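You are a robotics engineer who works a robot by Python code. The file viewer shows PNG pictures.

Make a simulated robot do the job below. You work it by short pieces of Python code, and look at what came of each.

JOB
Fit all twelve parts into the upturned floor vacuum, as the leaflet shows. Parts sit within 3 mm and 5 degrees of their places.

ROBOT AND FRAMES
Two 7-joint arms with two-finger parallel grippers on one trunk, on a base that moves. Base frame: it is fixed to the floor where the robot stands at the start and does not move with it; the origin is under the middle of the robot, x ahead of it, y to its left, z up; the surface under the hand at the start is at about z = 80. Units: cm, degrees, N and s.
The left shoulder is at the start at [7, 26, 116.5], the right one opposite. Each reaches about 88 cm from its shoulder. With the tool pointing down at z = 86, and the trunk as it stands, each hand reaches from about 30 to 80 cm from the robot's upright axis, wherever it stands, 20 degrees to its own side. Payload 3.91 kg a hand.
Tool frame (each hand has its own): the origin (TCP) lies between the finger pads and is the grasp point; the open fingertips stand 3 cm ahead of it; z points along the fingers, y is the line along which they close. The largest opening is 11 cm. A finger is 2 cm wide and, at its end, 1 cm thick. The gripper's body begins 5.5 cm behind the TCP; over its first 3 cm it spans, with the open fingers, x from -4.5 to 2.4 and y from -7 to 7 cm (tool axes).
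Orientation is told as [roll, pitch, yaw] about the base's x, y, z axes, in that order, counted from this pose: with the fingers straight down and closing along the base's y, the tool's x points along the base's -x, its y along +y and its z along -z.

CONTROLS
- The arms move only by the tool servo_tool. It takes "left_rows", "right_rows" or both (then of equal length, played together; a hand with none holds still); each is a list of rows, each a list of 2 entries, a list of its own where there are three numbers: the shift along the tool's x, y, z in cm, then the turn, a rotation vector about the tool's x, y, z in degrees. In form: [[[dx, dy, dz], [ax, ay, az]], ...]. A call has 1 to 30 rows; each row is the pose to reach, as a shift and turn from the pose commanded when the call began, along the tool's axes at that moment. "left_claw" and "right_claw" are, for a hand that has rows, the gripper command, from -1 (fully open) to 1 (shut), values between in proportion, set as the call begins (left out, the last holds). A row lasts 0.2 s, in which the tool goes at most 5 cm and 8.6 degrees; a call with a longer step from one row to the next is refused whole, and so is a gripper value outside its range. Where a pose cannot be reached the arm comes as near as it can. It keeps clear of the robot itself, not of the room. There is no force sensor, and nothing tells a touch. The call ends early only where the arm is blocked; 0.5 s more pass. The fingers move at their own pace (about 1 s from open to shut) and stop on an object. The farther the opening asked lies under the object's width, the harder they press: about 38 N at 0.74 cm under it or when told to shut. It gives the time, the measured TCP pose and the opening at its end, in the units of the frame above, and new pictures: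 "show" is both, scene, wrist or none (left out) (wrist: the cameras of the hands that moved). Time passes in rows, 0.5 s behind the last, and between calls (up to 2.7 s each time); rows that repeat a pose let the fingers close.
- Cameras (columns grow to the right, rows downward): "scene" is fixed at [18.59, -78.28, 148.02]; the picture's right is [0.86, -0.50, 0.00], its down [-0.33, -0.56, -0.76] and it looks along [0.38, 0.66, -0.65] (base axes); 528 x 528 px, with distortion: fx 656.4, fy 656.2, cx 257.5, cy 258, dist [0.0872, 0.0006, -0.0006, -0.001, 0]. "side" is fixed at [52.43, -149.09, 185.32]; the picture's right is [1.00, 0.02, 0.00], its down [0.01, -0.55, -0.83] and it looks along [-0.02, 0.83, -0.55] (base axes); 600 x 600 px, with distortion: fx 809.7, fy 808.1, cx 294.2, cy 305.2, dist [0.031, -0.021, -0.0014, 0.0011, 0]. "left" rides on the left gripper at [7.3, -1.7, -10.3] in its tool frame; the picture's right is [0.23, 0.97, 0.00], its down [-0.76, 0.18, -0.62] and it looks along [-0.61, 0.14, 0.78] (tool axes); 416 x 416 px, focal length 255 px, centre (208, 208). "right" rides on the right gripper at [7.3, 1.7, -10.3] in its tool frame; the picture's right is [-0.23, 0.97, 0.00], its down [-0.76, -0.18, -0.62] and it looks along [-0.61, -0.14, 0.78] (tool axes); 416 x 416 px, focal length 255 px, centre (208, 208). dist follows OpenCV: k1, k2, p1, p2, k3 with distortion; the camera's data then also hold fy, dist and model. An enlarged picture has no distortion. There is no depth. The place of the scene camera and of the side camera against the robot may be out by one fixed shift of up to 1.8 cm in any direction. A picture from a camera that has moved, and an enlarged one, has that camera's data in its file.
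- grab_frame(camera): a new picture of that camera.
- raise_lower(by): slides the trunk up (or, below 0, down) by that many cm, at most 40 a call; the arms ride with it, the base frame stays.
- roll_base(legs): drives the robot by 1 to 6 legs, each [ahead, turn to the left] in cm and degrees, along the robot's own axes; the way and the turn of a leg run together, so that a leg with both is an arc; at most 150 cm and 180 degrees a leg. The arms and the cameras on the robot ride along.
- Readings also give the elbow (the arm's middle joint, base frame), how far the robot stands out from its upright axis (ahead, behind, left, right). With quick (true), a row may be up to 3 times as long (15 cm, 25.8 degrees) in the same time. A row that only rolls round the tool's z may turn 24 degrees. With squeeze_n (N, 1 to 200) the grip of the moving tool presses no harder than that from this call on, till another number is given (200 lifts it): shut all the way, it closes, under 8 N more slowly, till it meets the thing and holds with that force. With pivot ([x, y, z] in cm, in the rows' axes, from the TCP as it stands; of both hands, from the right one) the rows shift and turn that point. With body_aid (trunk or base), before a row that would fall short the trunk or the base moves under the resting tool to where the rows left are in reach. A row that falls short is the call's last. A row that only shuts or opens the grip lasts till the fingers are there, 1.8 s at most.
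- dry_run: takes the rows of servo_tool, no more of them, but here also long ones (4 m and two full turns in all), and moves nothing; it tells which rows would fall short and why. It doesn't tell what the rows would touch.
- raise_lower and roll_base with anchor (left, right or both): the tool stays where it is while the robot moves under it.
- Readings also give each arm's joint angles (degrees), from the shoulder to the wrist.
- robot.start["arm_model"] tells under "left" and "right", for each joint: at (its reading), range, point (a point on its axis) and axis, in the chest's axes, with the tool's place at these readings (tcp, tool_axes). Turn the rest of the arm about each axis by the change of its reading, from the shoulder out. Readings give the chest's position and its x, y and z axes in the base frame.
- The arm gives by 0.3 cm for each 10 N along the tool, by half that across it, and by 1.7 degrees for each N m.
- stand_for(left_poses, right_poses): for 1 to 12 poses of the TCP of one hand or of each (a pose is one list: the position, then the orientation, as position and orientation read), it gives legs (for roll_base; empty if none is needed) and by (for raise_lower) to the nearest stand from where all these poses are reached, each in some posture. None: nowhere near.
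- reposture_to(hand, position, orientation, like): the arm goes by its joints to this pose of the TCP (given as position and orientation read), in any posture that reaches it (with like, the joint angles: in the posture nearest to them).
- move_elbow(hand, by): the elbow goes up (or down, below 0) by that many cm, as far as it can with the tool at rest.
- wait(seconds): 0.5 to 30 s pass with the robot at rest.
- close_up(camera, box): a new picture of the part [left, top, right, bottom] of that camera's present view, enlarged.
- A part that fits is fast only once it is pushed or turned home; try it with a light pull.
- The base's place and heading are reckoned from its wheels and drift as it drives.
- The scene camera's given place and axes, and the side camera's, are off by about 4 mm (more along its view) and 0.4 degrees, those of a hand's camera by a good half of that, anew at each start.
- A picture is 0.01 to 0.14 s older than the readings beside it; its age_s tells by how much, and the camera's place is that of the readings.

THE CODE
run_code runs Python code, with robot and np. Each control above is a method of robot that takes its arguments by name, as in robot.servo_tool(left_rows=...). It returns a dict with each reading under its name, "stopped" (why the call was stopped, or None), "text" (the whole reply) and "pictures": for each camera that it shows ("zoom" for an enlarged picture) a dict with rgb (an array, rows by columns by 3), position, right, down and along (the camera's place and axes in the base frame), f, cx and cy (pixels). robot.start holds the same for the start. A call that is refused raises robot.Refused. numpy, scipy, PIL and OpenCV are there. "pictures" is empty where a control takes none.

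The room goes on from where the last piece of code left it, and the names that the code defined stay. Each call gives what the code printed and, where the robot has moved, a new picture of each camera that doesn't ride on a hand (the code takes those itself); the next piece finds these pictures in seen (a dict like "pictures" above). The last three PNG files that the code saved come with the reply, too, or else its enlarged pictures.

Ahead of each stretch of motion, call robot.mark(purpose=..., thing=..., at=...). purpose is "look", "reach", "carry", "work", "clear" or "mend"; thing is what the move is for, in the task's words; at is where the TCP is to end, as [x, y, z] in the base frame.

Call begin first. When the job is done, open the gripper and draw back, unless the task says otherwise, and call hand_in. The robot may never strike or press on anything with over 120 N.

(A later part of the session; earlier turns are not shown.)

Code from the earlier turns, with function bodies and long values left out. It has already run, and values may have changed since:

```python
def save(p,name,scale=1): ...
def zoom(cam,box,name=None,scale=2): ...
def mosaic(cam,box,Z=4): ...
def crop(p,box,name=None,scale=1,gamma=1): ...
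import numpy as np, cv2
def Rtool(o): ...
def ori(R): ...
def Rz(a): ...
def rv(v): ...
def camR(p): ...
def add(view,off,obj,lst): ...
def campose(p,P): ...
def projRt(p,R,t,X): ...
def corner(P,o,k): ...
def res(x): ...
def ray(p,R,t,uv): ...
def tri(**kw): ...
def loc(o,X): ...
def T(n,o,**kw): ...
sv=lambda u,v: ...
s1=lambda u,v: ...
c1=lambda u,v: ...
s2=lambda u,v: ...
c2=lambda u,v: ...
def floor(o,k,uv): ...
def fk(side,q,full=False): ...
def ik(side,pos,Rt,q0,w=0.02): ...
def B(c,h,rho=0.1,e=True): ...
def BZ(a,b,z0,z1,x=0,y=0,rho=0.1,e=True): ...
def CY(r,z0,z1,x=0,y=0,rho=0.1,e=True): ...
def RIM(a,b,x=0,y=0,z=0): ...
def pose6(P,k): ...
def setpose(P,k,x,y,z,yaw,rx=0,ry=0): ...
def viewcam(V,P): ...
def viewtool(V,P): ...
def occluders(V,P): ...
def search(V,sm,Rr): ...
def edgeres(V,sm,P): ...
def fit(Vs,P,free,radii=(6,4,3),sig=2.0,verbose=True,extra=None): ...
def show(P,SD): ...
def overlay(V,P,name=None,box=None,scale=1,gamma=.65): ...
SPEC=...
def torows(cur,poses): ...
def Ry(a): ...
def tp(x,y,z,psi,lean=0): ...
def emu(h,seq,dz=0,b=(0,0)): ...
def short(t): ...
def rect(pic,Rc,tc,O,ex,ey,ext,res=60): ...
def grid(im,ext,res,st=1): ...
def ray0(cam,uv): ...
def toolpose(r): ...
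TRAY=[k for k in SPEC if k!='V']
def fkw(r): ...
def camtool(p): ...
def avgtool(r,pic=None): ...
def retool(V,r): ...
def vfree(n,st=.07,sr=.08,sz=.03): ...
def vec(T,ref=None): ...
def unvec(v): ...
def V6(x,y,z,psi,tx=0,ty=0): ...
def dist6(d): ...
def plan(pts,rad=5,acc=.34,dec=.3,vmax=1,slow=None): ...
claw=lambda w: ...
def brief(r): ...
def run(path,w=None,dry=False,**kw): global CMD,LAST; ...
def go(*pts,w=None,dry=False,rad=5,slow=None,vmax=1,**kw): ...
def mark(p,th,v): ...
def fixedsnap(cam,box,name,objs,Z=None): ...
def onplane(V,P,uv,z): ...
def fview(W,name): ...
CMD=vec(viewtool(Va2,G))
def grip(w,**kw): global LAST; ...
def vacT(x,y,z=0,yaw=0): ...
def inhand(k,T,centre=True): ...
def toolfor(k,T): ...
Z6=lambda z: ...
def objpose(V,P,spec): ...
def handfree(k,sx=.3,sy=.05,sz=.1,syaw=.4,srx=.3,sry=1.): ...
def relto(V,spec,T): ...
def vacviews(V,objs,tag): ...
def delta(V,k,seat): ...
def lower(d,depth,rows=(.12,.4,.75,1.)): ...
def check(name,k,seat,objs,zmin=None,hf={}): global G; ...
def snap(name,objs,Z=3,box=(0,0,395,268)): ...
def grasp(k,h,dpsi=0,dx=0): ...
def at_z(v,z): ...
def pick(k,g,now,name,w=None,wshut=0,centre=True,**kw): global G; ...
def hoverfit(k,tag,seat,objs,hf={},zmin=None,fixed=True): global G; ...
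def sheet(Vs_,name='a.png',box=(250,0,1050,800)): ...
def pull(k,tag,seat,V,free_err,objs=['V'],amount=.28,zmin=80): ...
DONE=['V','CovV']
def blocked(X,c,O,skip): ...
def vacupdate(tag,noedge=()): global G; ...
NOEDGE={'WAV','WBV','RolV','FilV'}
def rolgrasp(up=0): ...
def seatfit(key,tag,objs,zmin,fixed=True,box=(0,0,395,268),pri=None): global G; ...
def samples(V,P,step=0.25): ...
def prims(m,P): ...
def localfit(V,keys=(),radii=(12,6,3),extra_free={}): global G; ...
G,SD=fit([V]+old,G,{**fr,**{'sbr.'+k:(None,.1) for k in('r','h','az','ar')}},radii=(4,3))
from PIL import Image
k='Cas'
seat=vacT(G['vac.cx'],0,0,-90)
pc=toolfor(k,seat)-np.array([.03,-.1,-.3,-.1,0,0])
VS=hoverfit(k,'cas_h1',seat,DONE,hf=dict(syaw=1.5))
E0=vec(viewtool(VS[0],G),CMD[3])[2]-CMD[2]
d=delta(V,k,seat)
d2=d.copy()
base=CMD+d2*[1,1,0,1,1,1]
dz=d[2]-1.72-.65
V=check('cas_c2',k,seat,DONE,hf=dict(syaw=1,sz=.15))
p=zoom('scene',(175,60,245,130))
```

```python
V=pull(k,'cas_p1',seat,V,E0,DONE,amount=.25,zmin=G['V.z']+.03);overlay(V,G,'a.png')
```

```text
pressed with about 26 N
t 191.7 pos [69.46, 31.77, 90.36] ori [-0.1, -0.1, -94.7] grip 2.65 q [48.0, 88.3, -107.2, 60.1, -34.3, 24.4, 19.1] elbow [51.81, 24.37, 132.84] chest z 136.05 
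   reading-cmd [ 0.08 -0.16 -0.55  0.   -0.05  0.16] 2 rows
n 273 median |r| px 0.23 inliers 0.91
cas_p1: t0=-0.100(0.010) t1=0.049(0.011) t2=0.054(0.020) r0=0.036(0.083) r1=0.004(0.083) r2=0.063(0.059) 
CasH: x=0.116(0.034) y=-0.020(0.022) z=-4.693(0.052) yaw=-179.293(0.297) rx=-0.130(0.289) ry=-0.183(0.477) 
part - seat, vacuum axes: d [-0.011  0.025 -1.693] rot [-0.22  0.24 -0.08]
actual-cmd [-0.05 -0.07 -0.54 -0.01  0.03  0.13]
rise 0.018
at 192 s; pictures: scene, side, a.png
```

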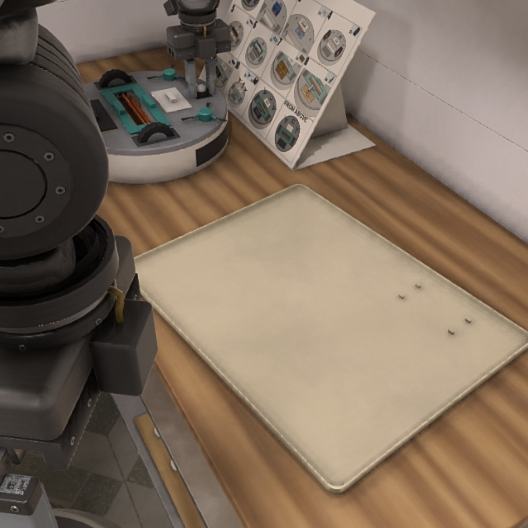

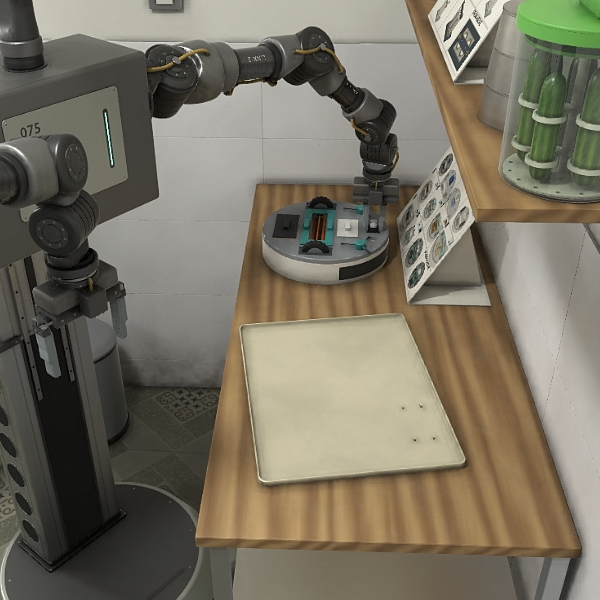

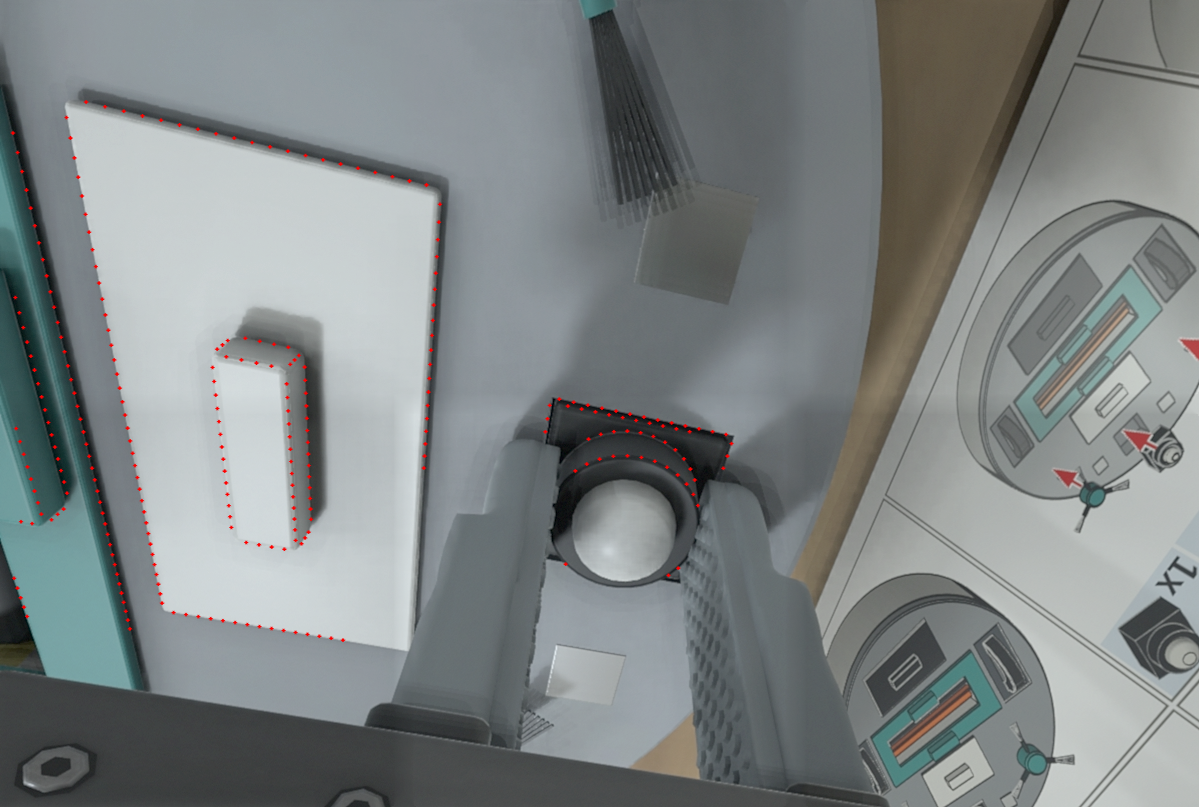

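```python
end=V6(50,18,108,-90)
mark('clear','caster',end)
grip(5.0)
setpose(G,'CasV',G['vac.cx'],0,-1.7,-90);SPEC['CasV']=('cas','CasV','vac')
L=seatfit('CasV','cas_rel',DONE,G['V.z']+.03)
DONE.append('CasV')
go(at_z(CMD,101),end,rad=5,w=9)
```

```text
t 192.8 pos [69.35, 31.86, 90.68] ori [-0.3, -0.2, -95.0] grip 5.06 q [48.2, 88.4, -107.0, 59.8, -34.7, 24.6, 18.8] elbow [51.83, 24.54, 132.74] chest z 136.18 
n 2530 median |r| px 0.53 inliers 0.84
cas_rel: t0=-0.029(0.008) t1=0.003(0.011) t2=-0.060(0.015) r0=0.042(0.087) r1=-0.039(0.081) r2=0.087(0.060) 
CasV: x=13.807(0.033) y=-0.016(0.028) z=-1.762(0.025) yaw=-90.000(0.600) rx=-0.009(0.806) ry=-0.003(0.575) 
t 195.5 pos [50.2, 17.93, 107.81] ori [0.1, -0.2, -89.8] grip 9.03 q [61.1, 123.0, -87.1, 133.7, -63.6, -3.3, 49.4] elbow [34.74, 32.46, 144.92] chest z 136.18 
   reading-cmd [ 0.19 -0.05 -0.18  0.14 -0.18 -0.07] 11 rows
at 195 s; pictures: scene, side, a.png
```

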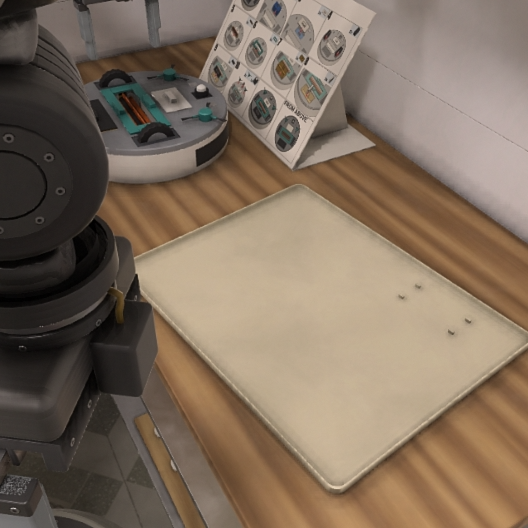

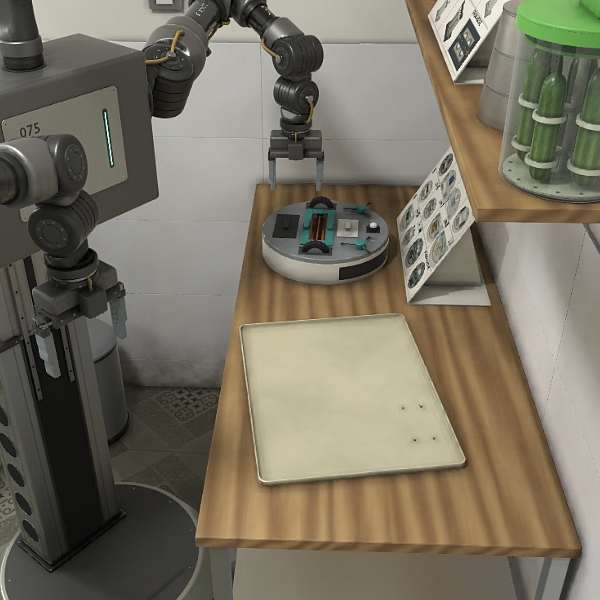

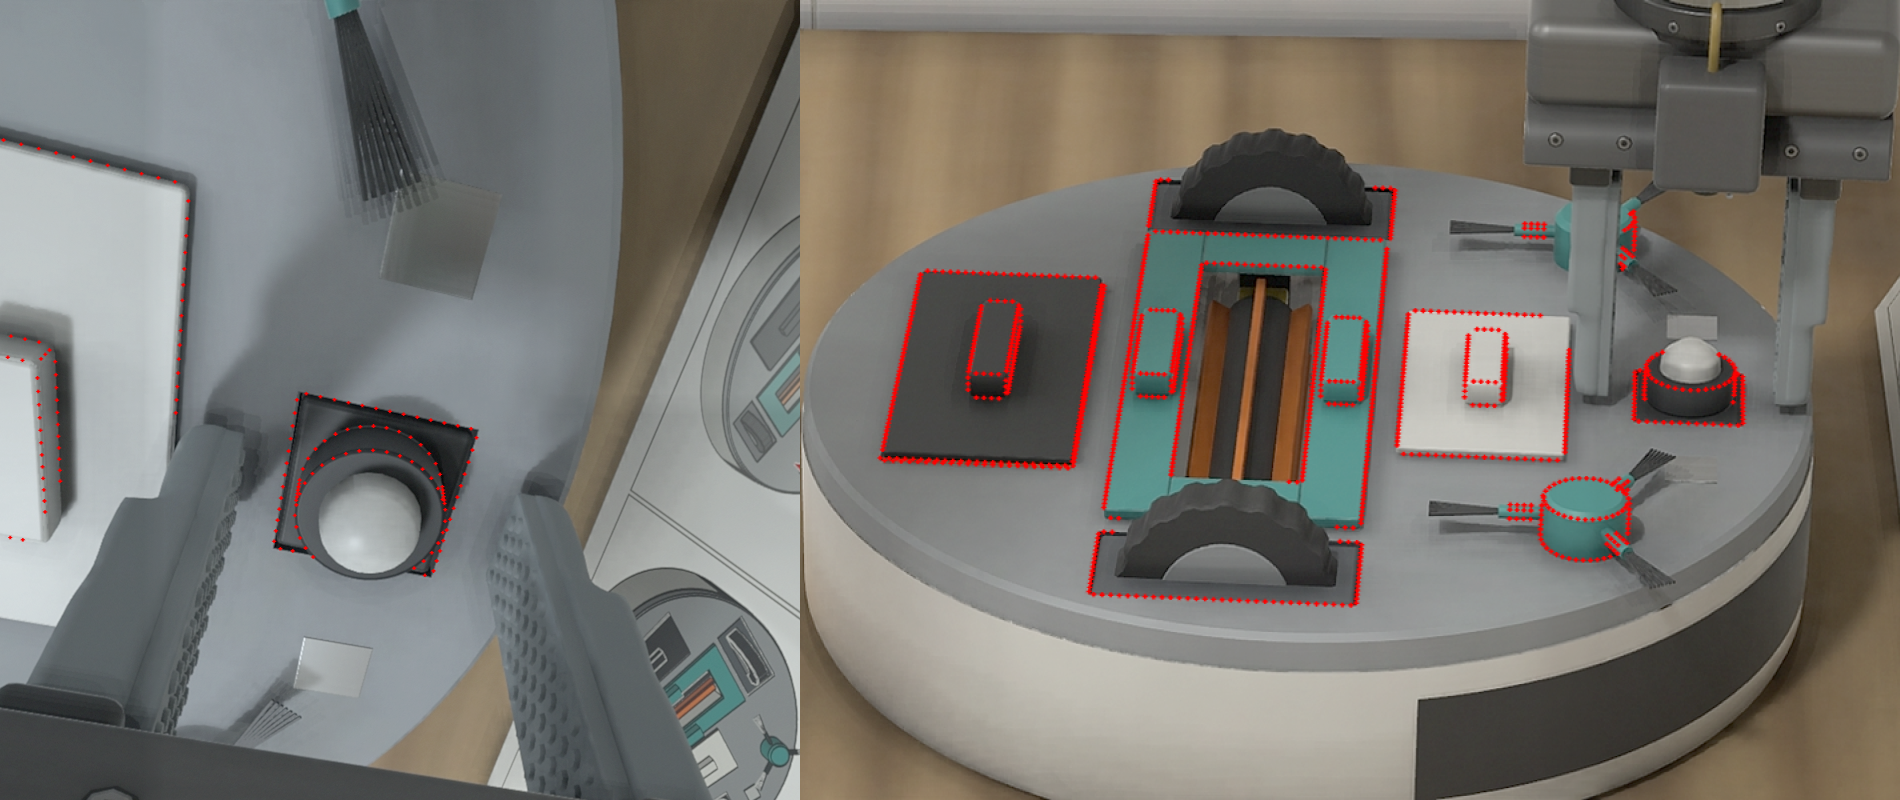

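```python
V=snap('final',DONE)
L=[V]+list(vacviews(V,DONE,'final'))
fr=vfree('final',.2,.1,.1)
for key in DONE[1:]:
    print(key,{a:round(float(G[key+'.'+a]),2) for a in('x','y','z','yaw','rx','ry')})
ks=[x for x in DONE[1:] if x not in NOEDGE]
for key in ks:
    fr.update({f'{key}.{a}':(None,s) for a,s in dict(x=.15,y=.15,z=.15,yaw=1).items()})
Q,SD=fit(L,G,fr,radii=(8,5,3));show(Q,SD)
p=zoom('side',(255,175,405,325));Image.fromarray(p['rgb']).resize((1100,1100),Image.LANCZOS).save('c.png')
p=zoom('scene',(80,40,240,200));Image.fromarray(p['rgb']).resize((1100,1100),Image.LANCZOS).save('d.png')
p=robot.grab_frame(camera='left')['pictures']['left'];Image.fromarray(p['rgb']).resize((900,900),Image.LANCZOS).save('e.png')
```

```text
CovV {'x': 7.4, 'y': 0.0, 'z': -0.53, 'yaw': -90.0, 'rx': 0.0, 'ry': 0.0}
WAV {'x': 0.0, 'y': 12.01, 'z': -4.5, 'yaw': 0.0, 'rx': 0.0, 'ry': 0.0}
WBV {'x': 0.0, 'y': -12.01, 'z': -4.47, 'yaw': 0.0, 'rx': 0.0, 'ry': 0.0}
RolV {'x': -0.05, 'y': 0.04, 'z': -1.98, 'yaw': -89.89, 'rx': -0.4, 'ry': -0.2}
GuaV {'x': 0.0, 'y': 0.0, 'z': -0.55, 'yaw': 90.0, 'rx': 0.0, 'ry': 0.0}
BinV {'x': -8.1, 'y': -0.0, 'z': -4.95, 'yaw': 90.24, 'rx': -0.28, 'ry': -0.17}
LidV {'x': -8.12, 'y': 0.06, 'z': -0.6, 'yaw': 90.22, 'rx': 0.13, 'ry': -0.06}
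SAV {'x': 10.65, 'y': 9.42, 'z': 0.01, 'yaw': -60.02, 'rx': 0.45, 'ry': 0.21}
SBV {'x': 10.67, 'y': -9.42, 'z': 0.0, 'yaw': -59.78, 'rx': 0.09, 'ry': 0.18}
CasV {'x': 13.81, 'y': -0.02, 'z': -1.76, 'yaw': -90.0, 'rx': -0.01, 'ry': -0.0}
n 2722 median |r| px 0.42 inliers 0.86
final: t0=-0.011(0.037) t1=0.014(0.037) t2=0.078(0.046) r0=0.007(0.096) r1=0.001(0.094) r2=-0.022(0.073) 
CovV: x=7.386(0.008) y=0.002(0.021) z=-0.539(0.014) yaw=-90.090(0.158) 
GuaV: x=-0.012(0.005) y=0.015(0.011) z=-0.537(0.009) yaw=89.958(0.052) 
LidV: x=-8.110(0.007) y=0.061(0.049) z=-0.603(0.023) yaw=90.109(0.130) 
SAV: x=10.653(0.020) y=9.384(0.086) z=0.017(0.043) yaw=-59.650(0.690) 
SBV: x=10.673(0.014) y=-9.438(0.019) z=-0.015(0.017) yaw=-59.775(0.393) 
CasV: x=13.799(0.018) y=-0.017(0.071) z=-1.768(0.040) yaw=-89.334(0.817)
at 195 s; pictures: c.png, d.png, e.png
```

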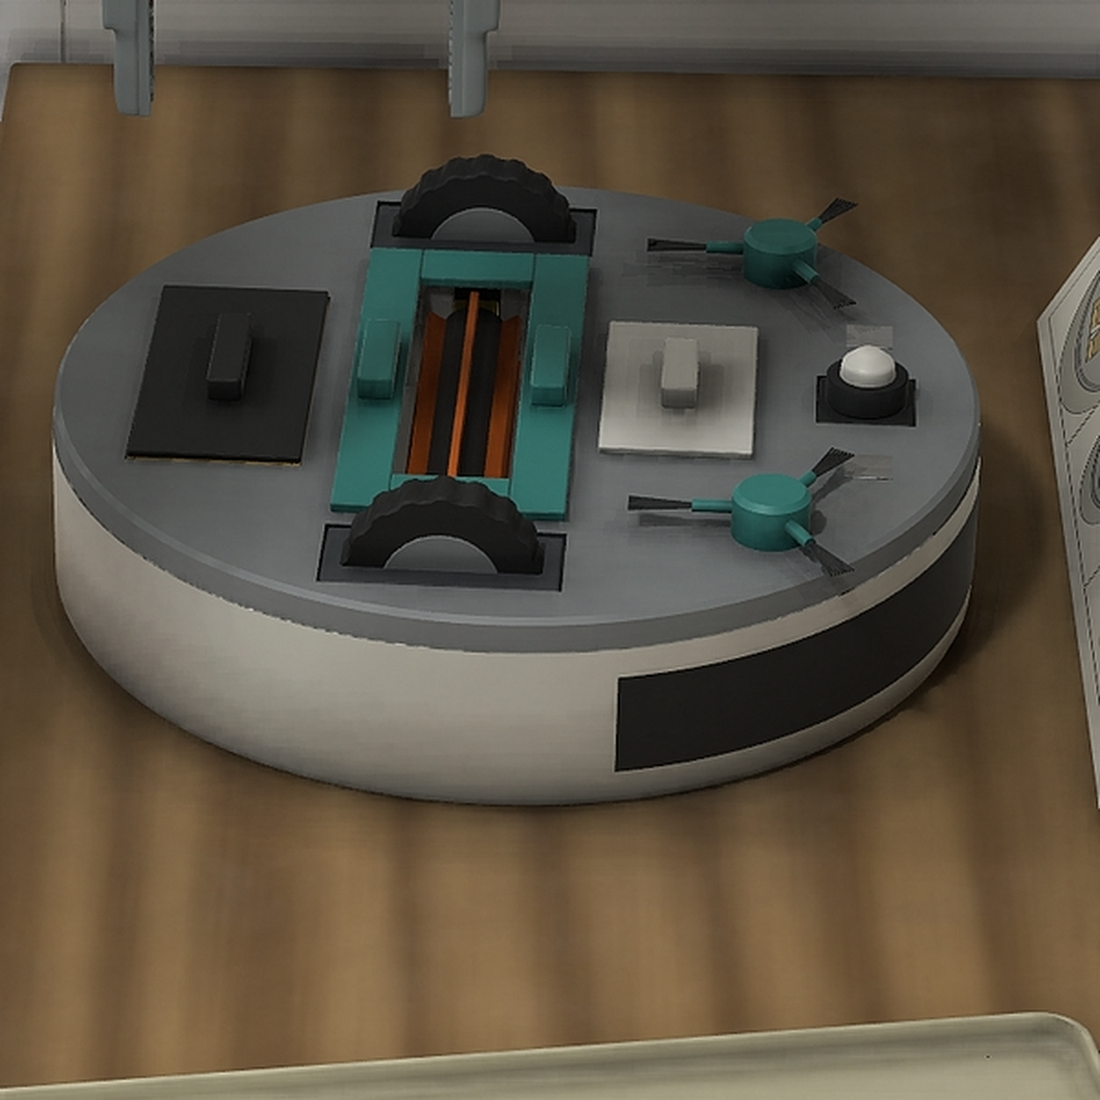

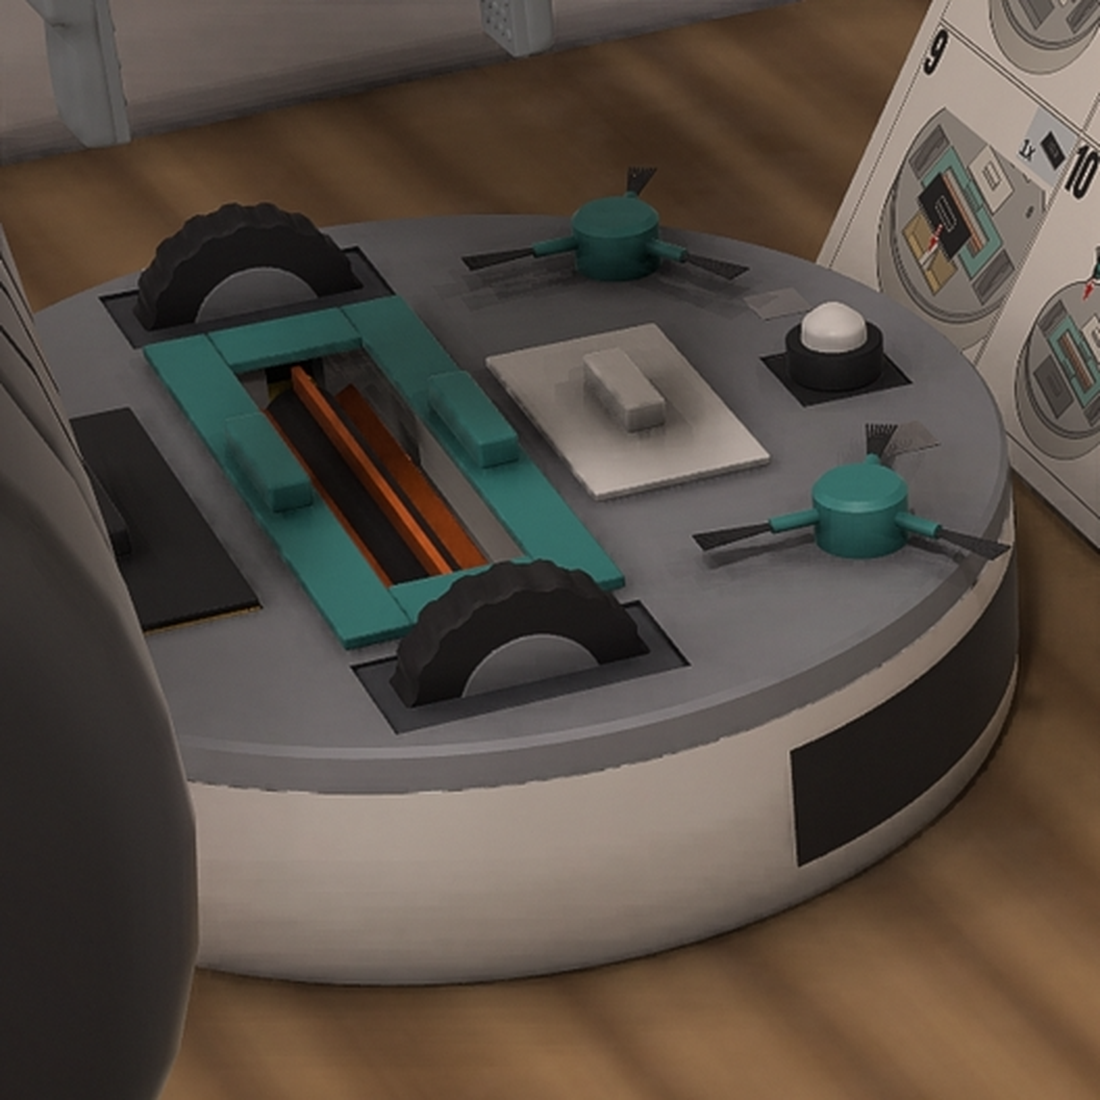

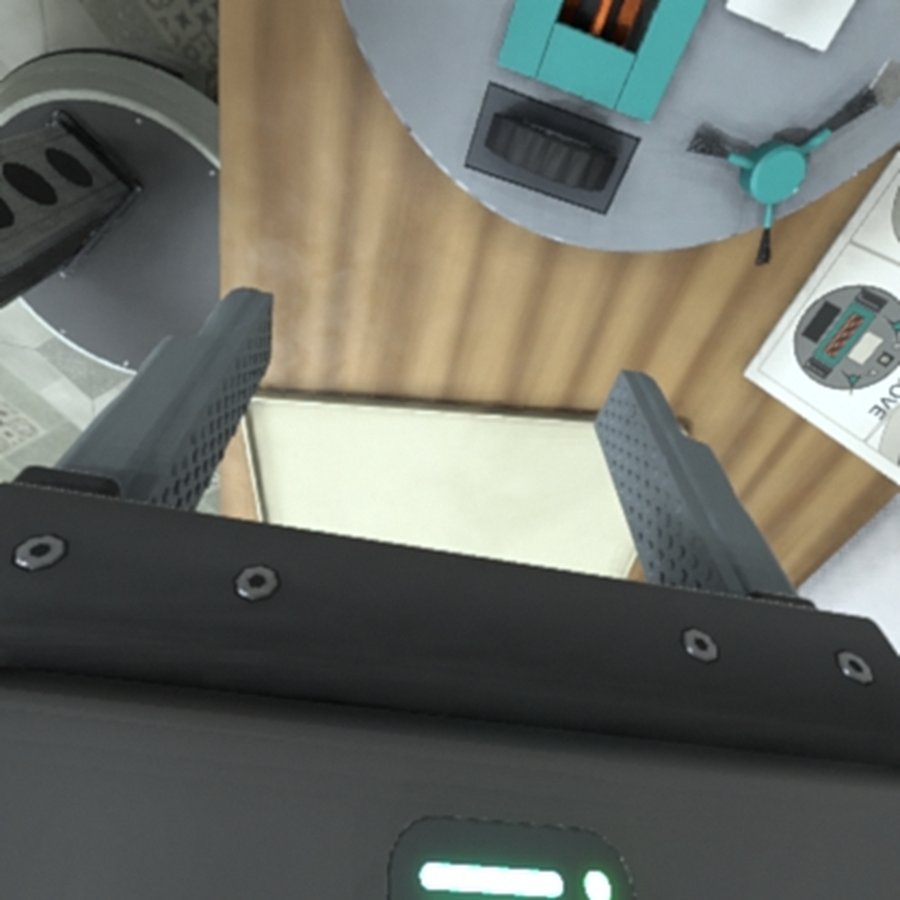

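Request:
hand_in()

```text
Handed in.
```

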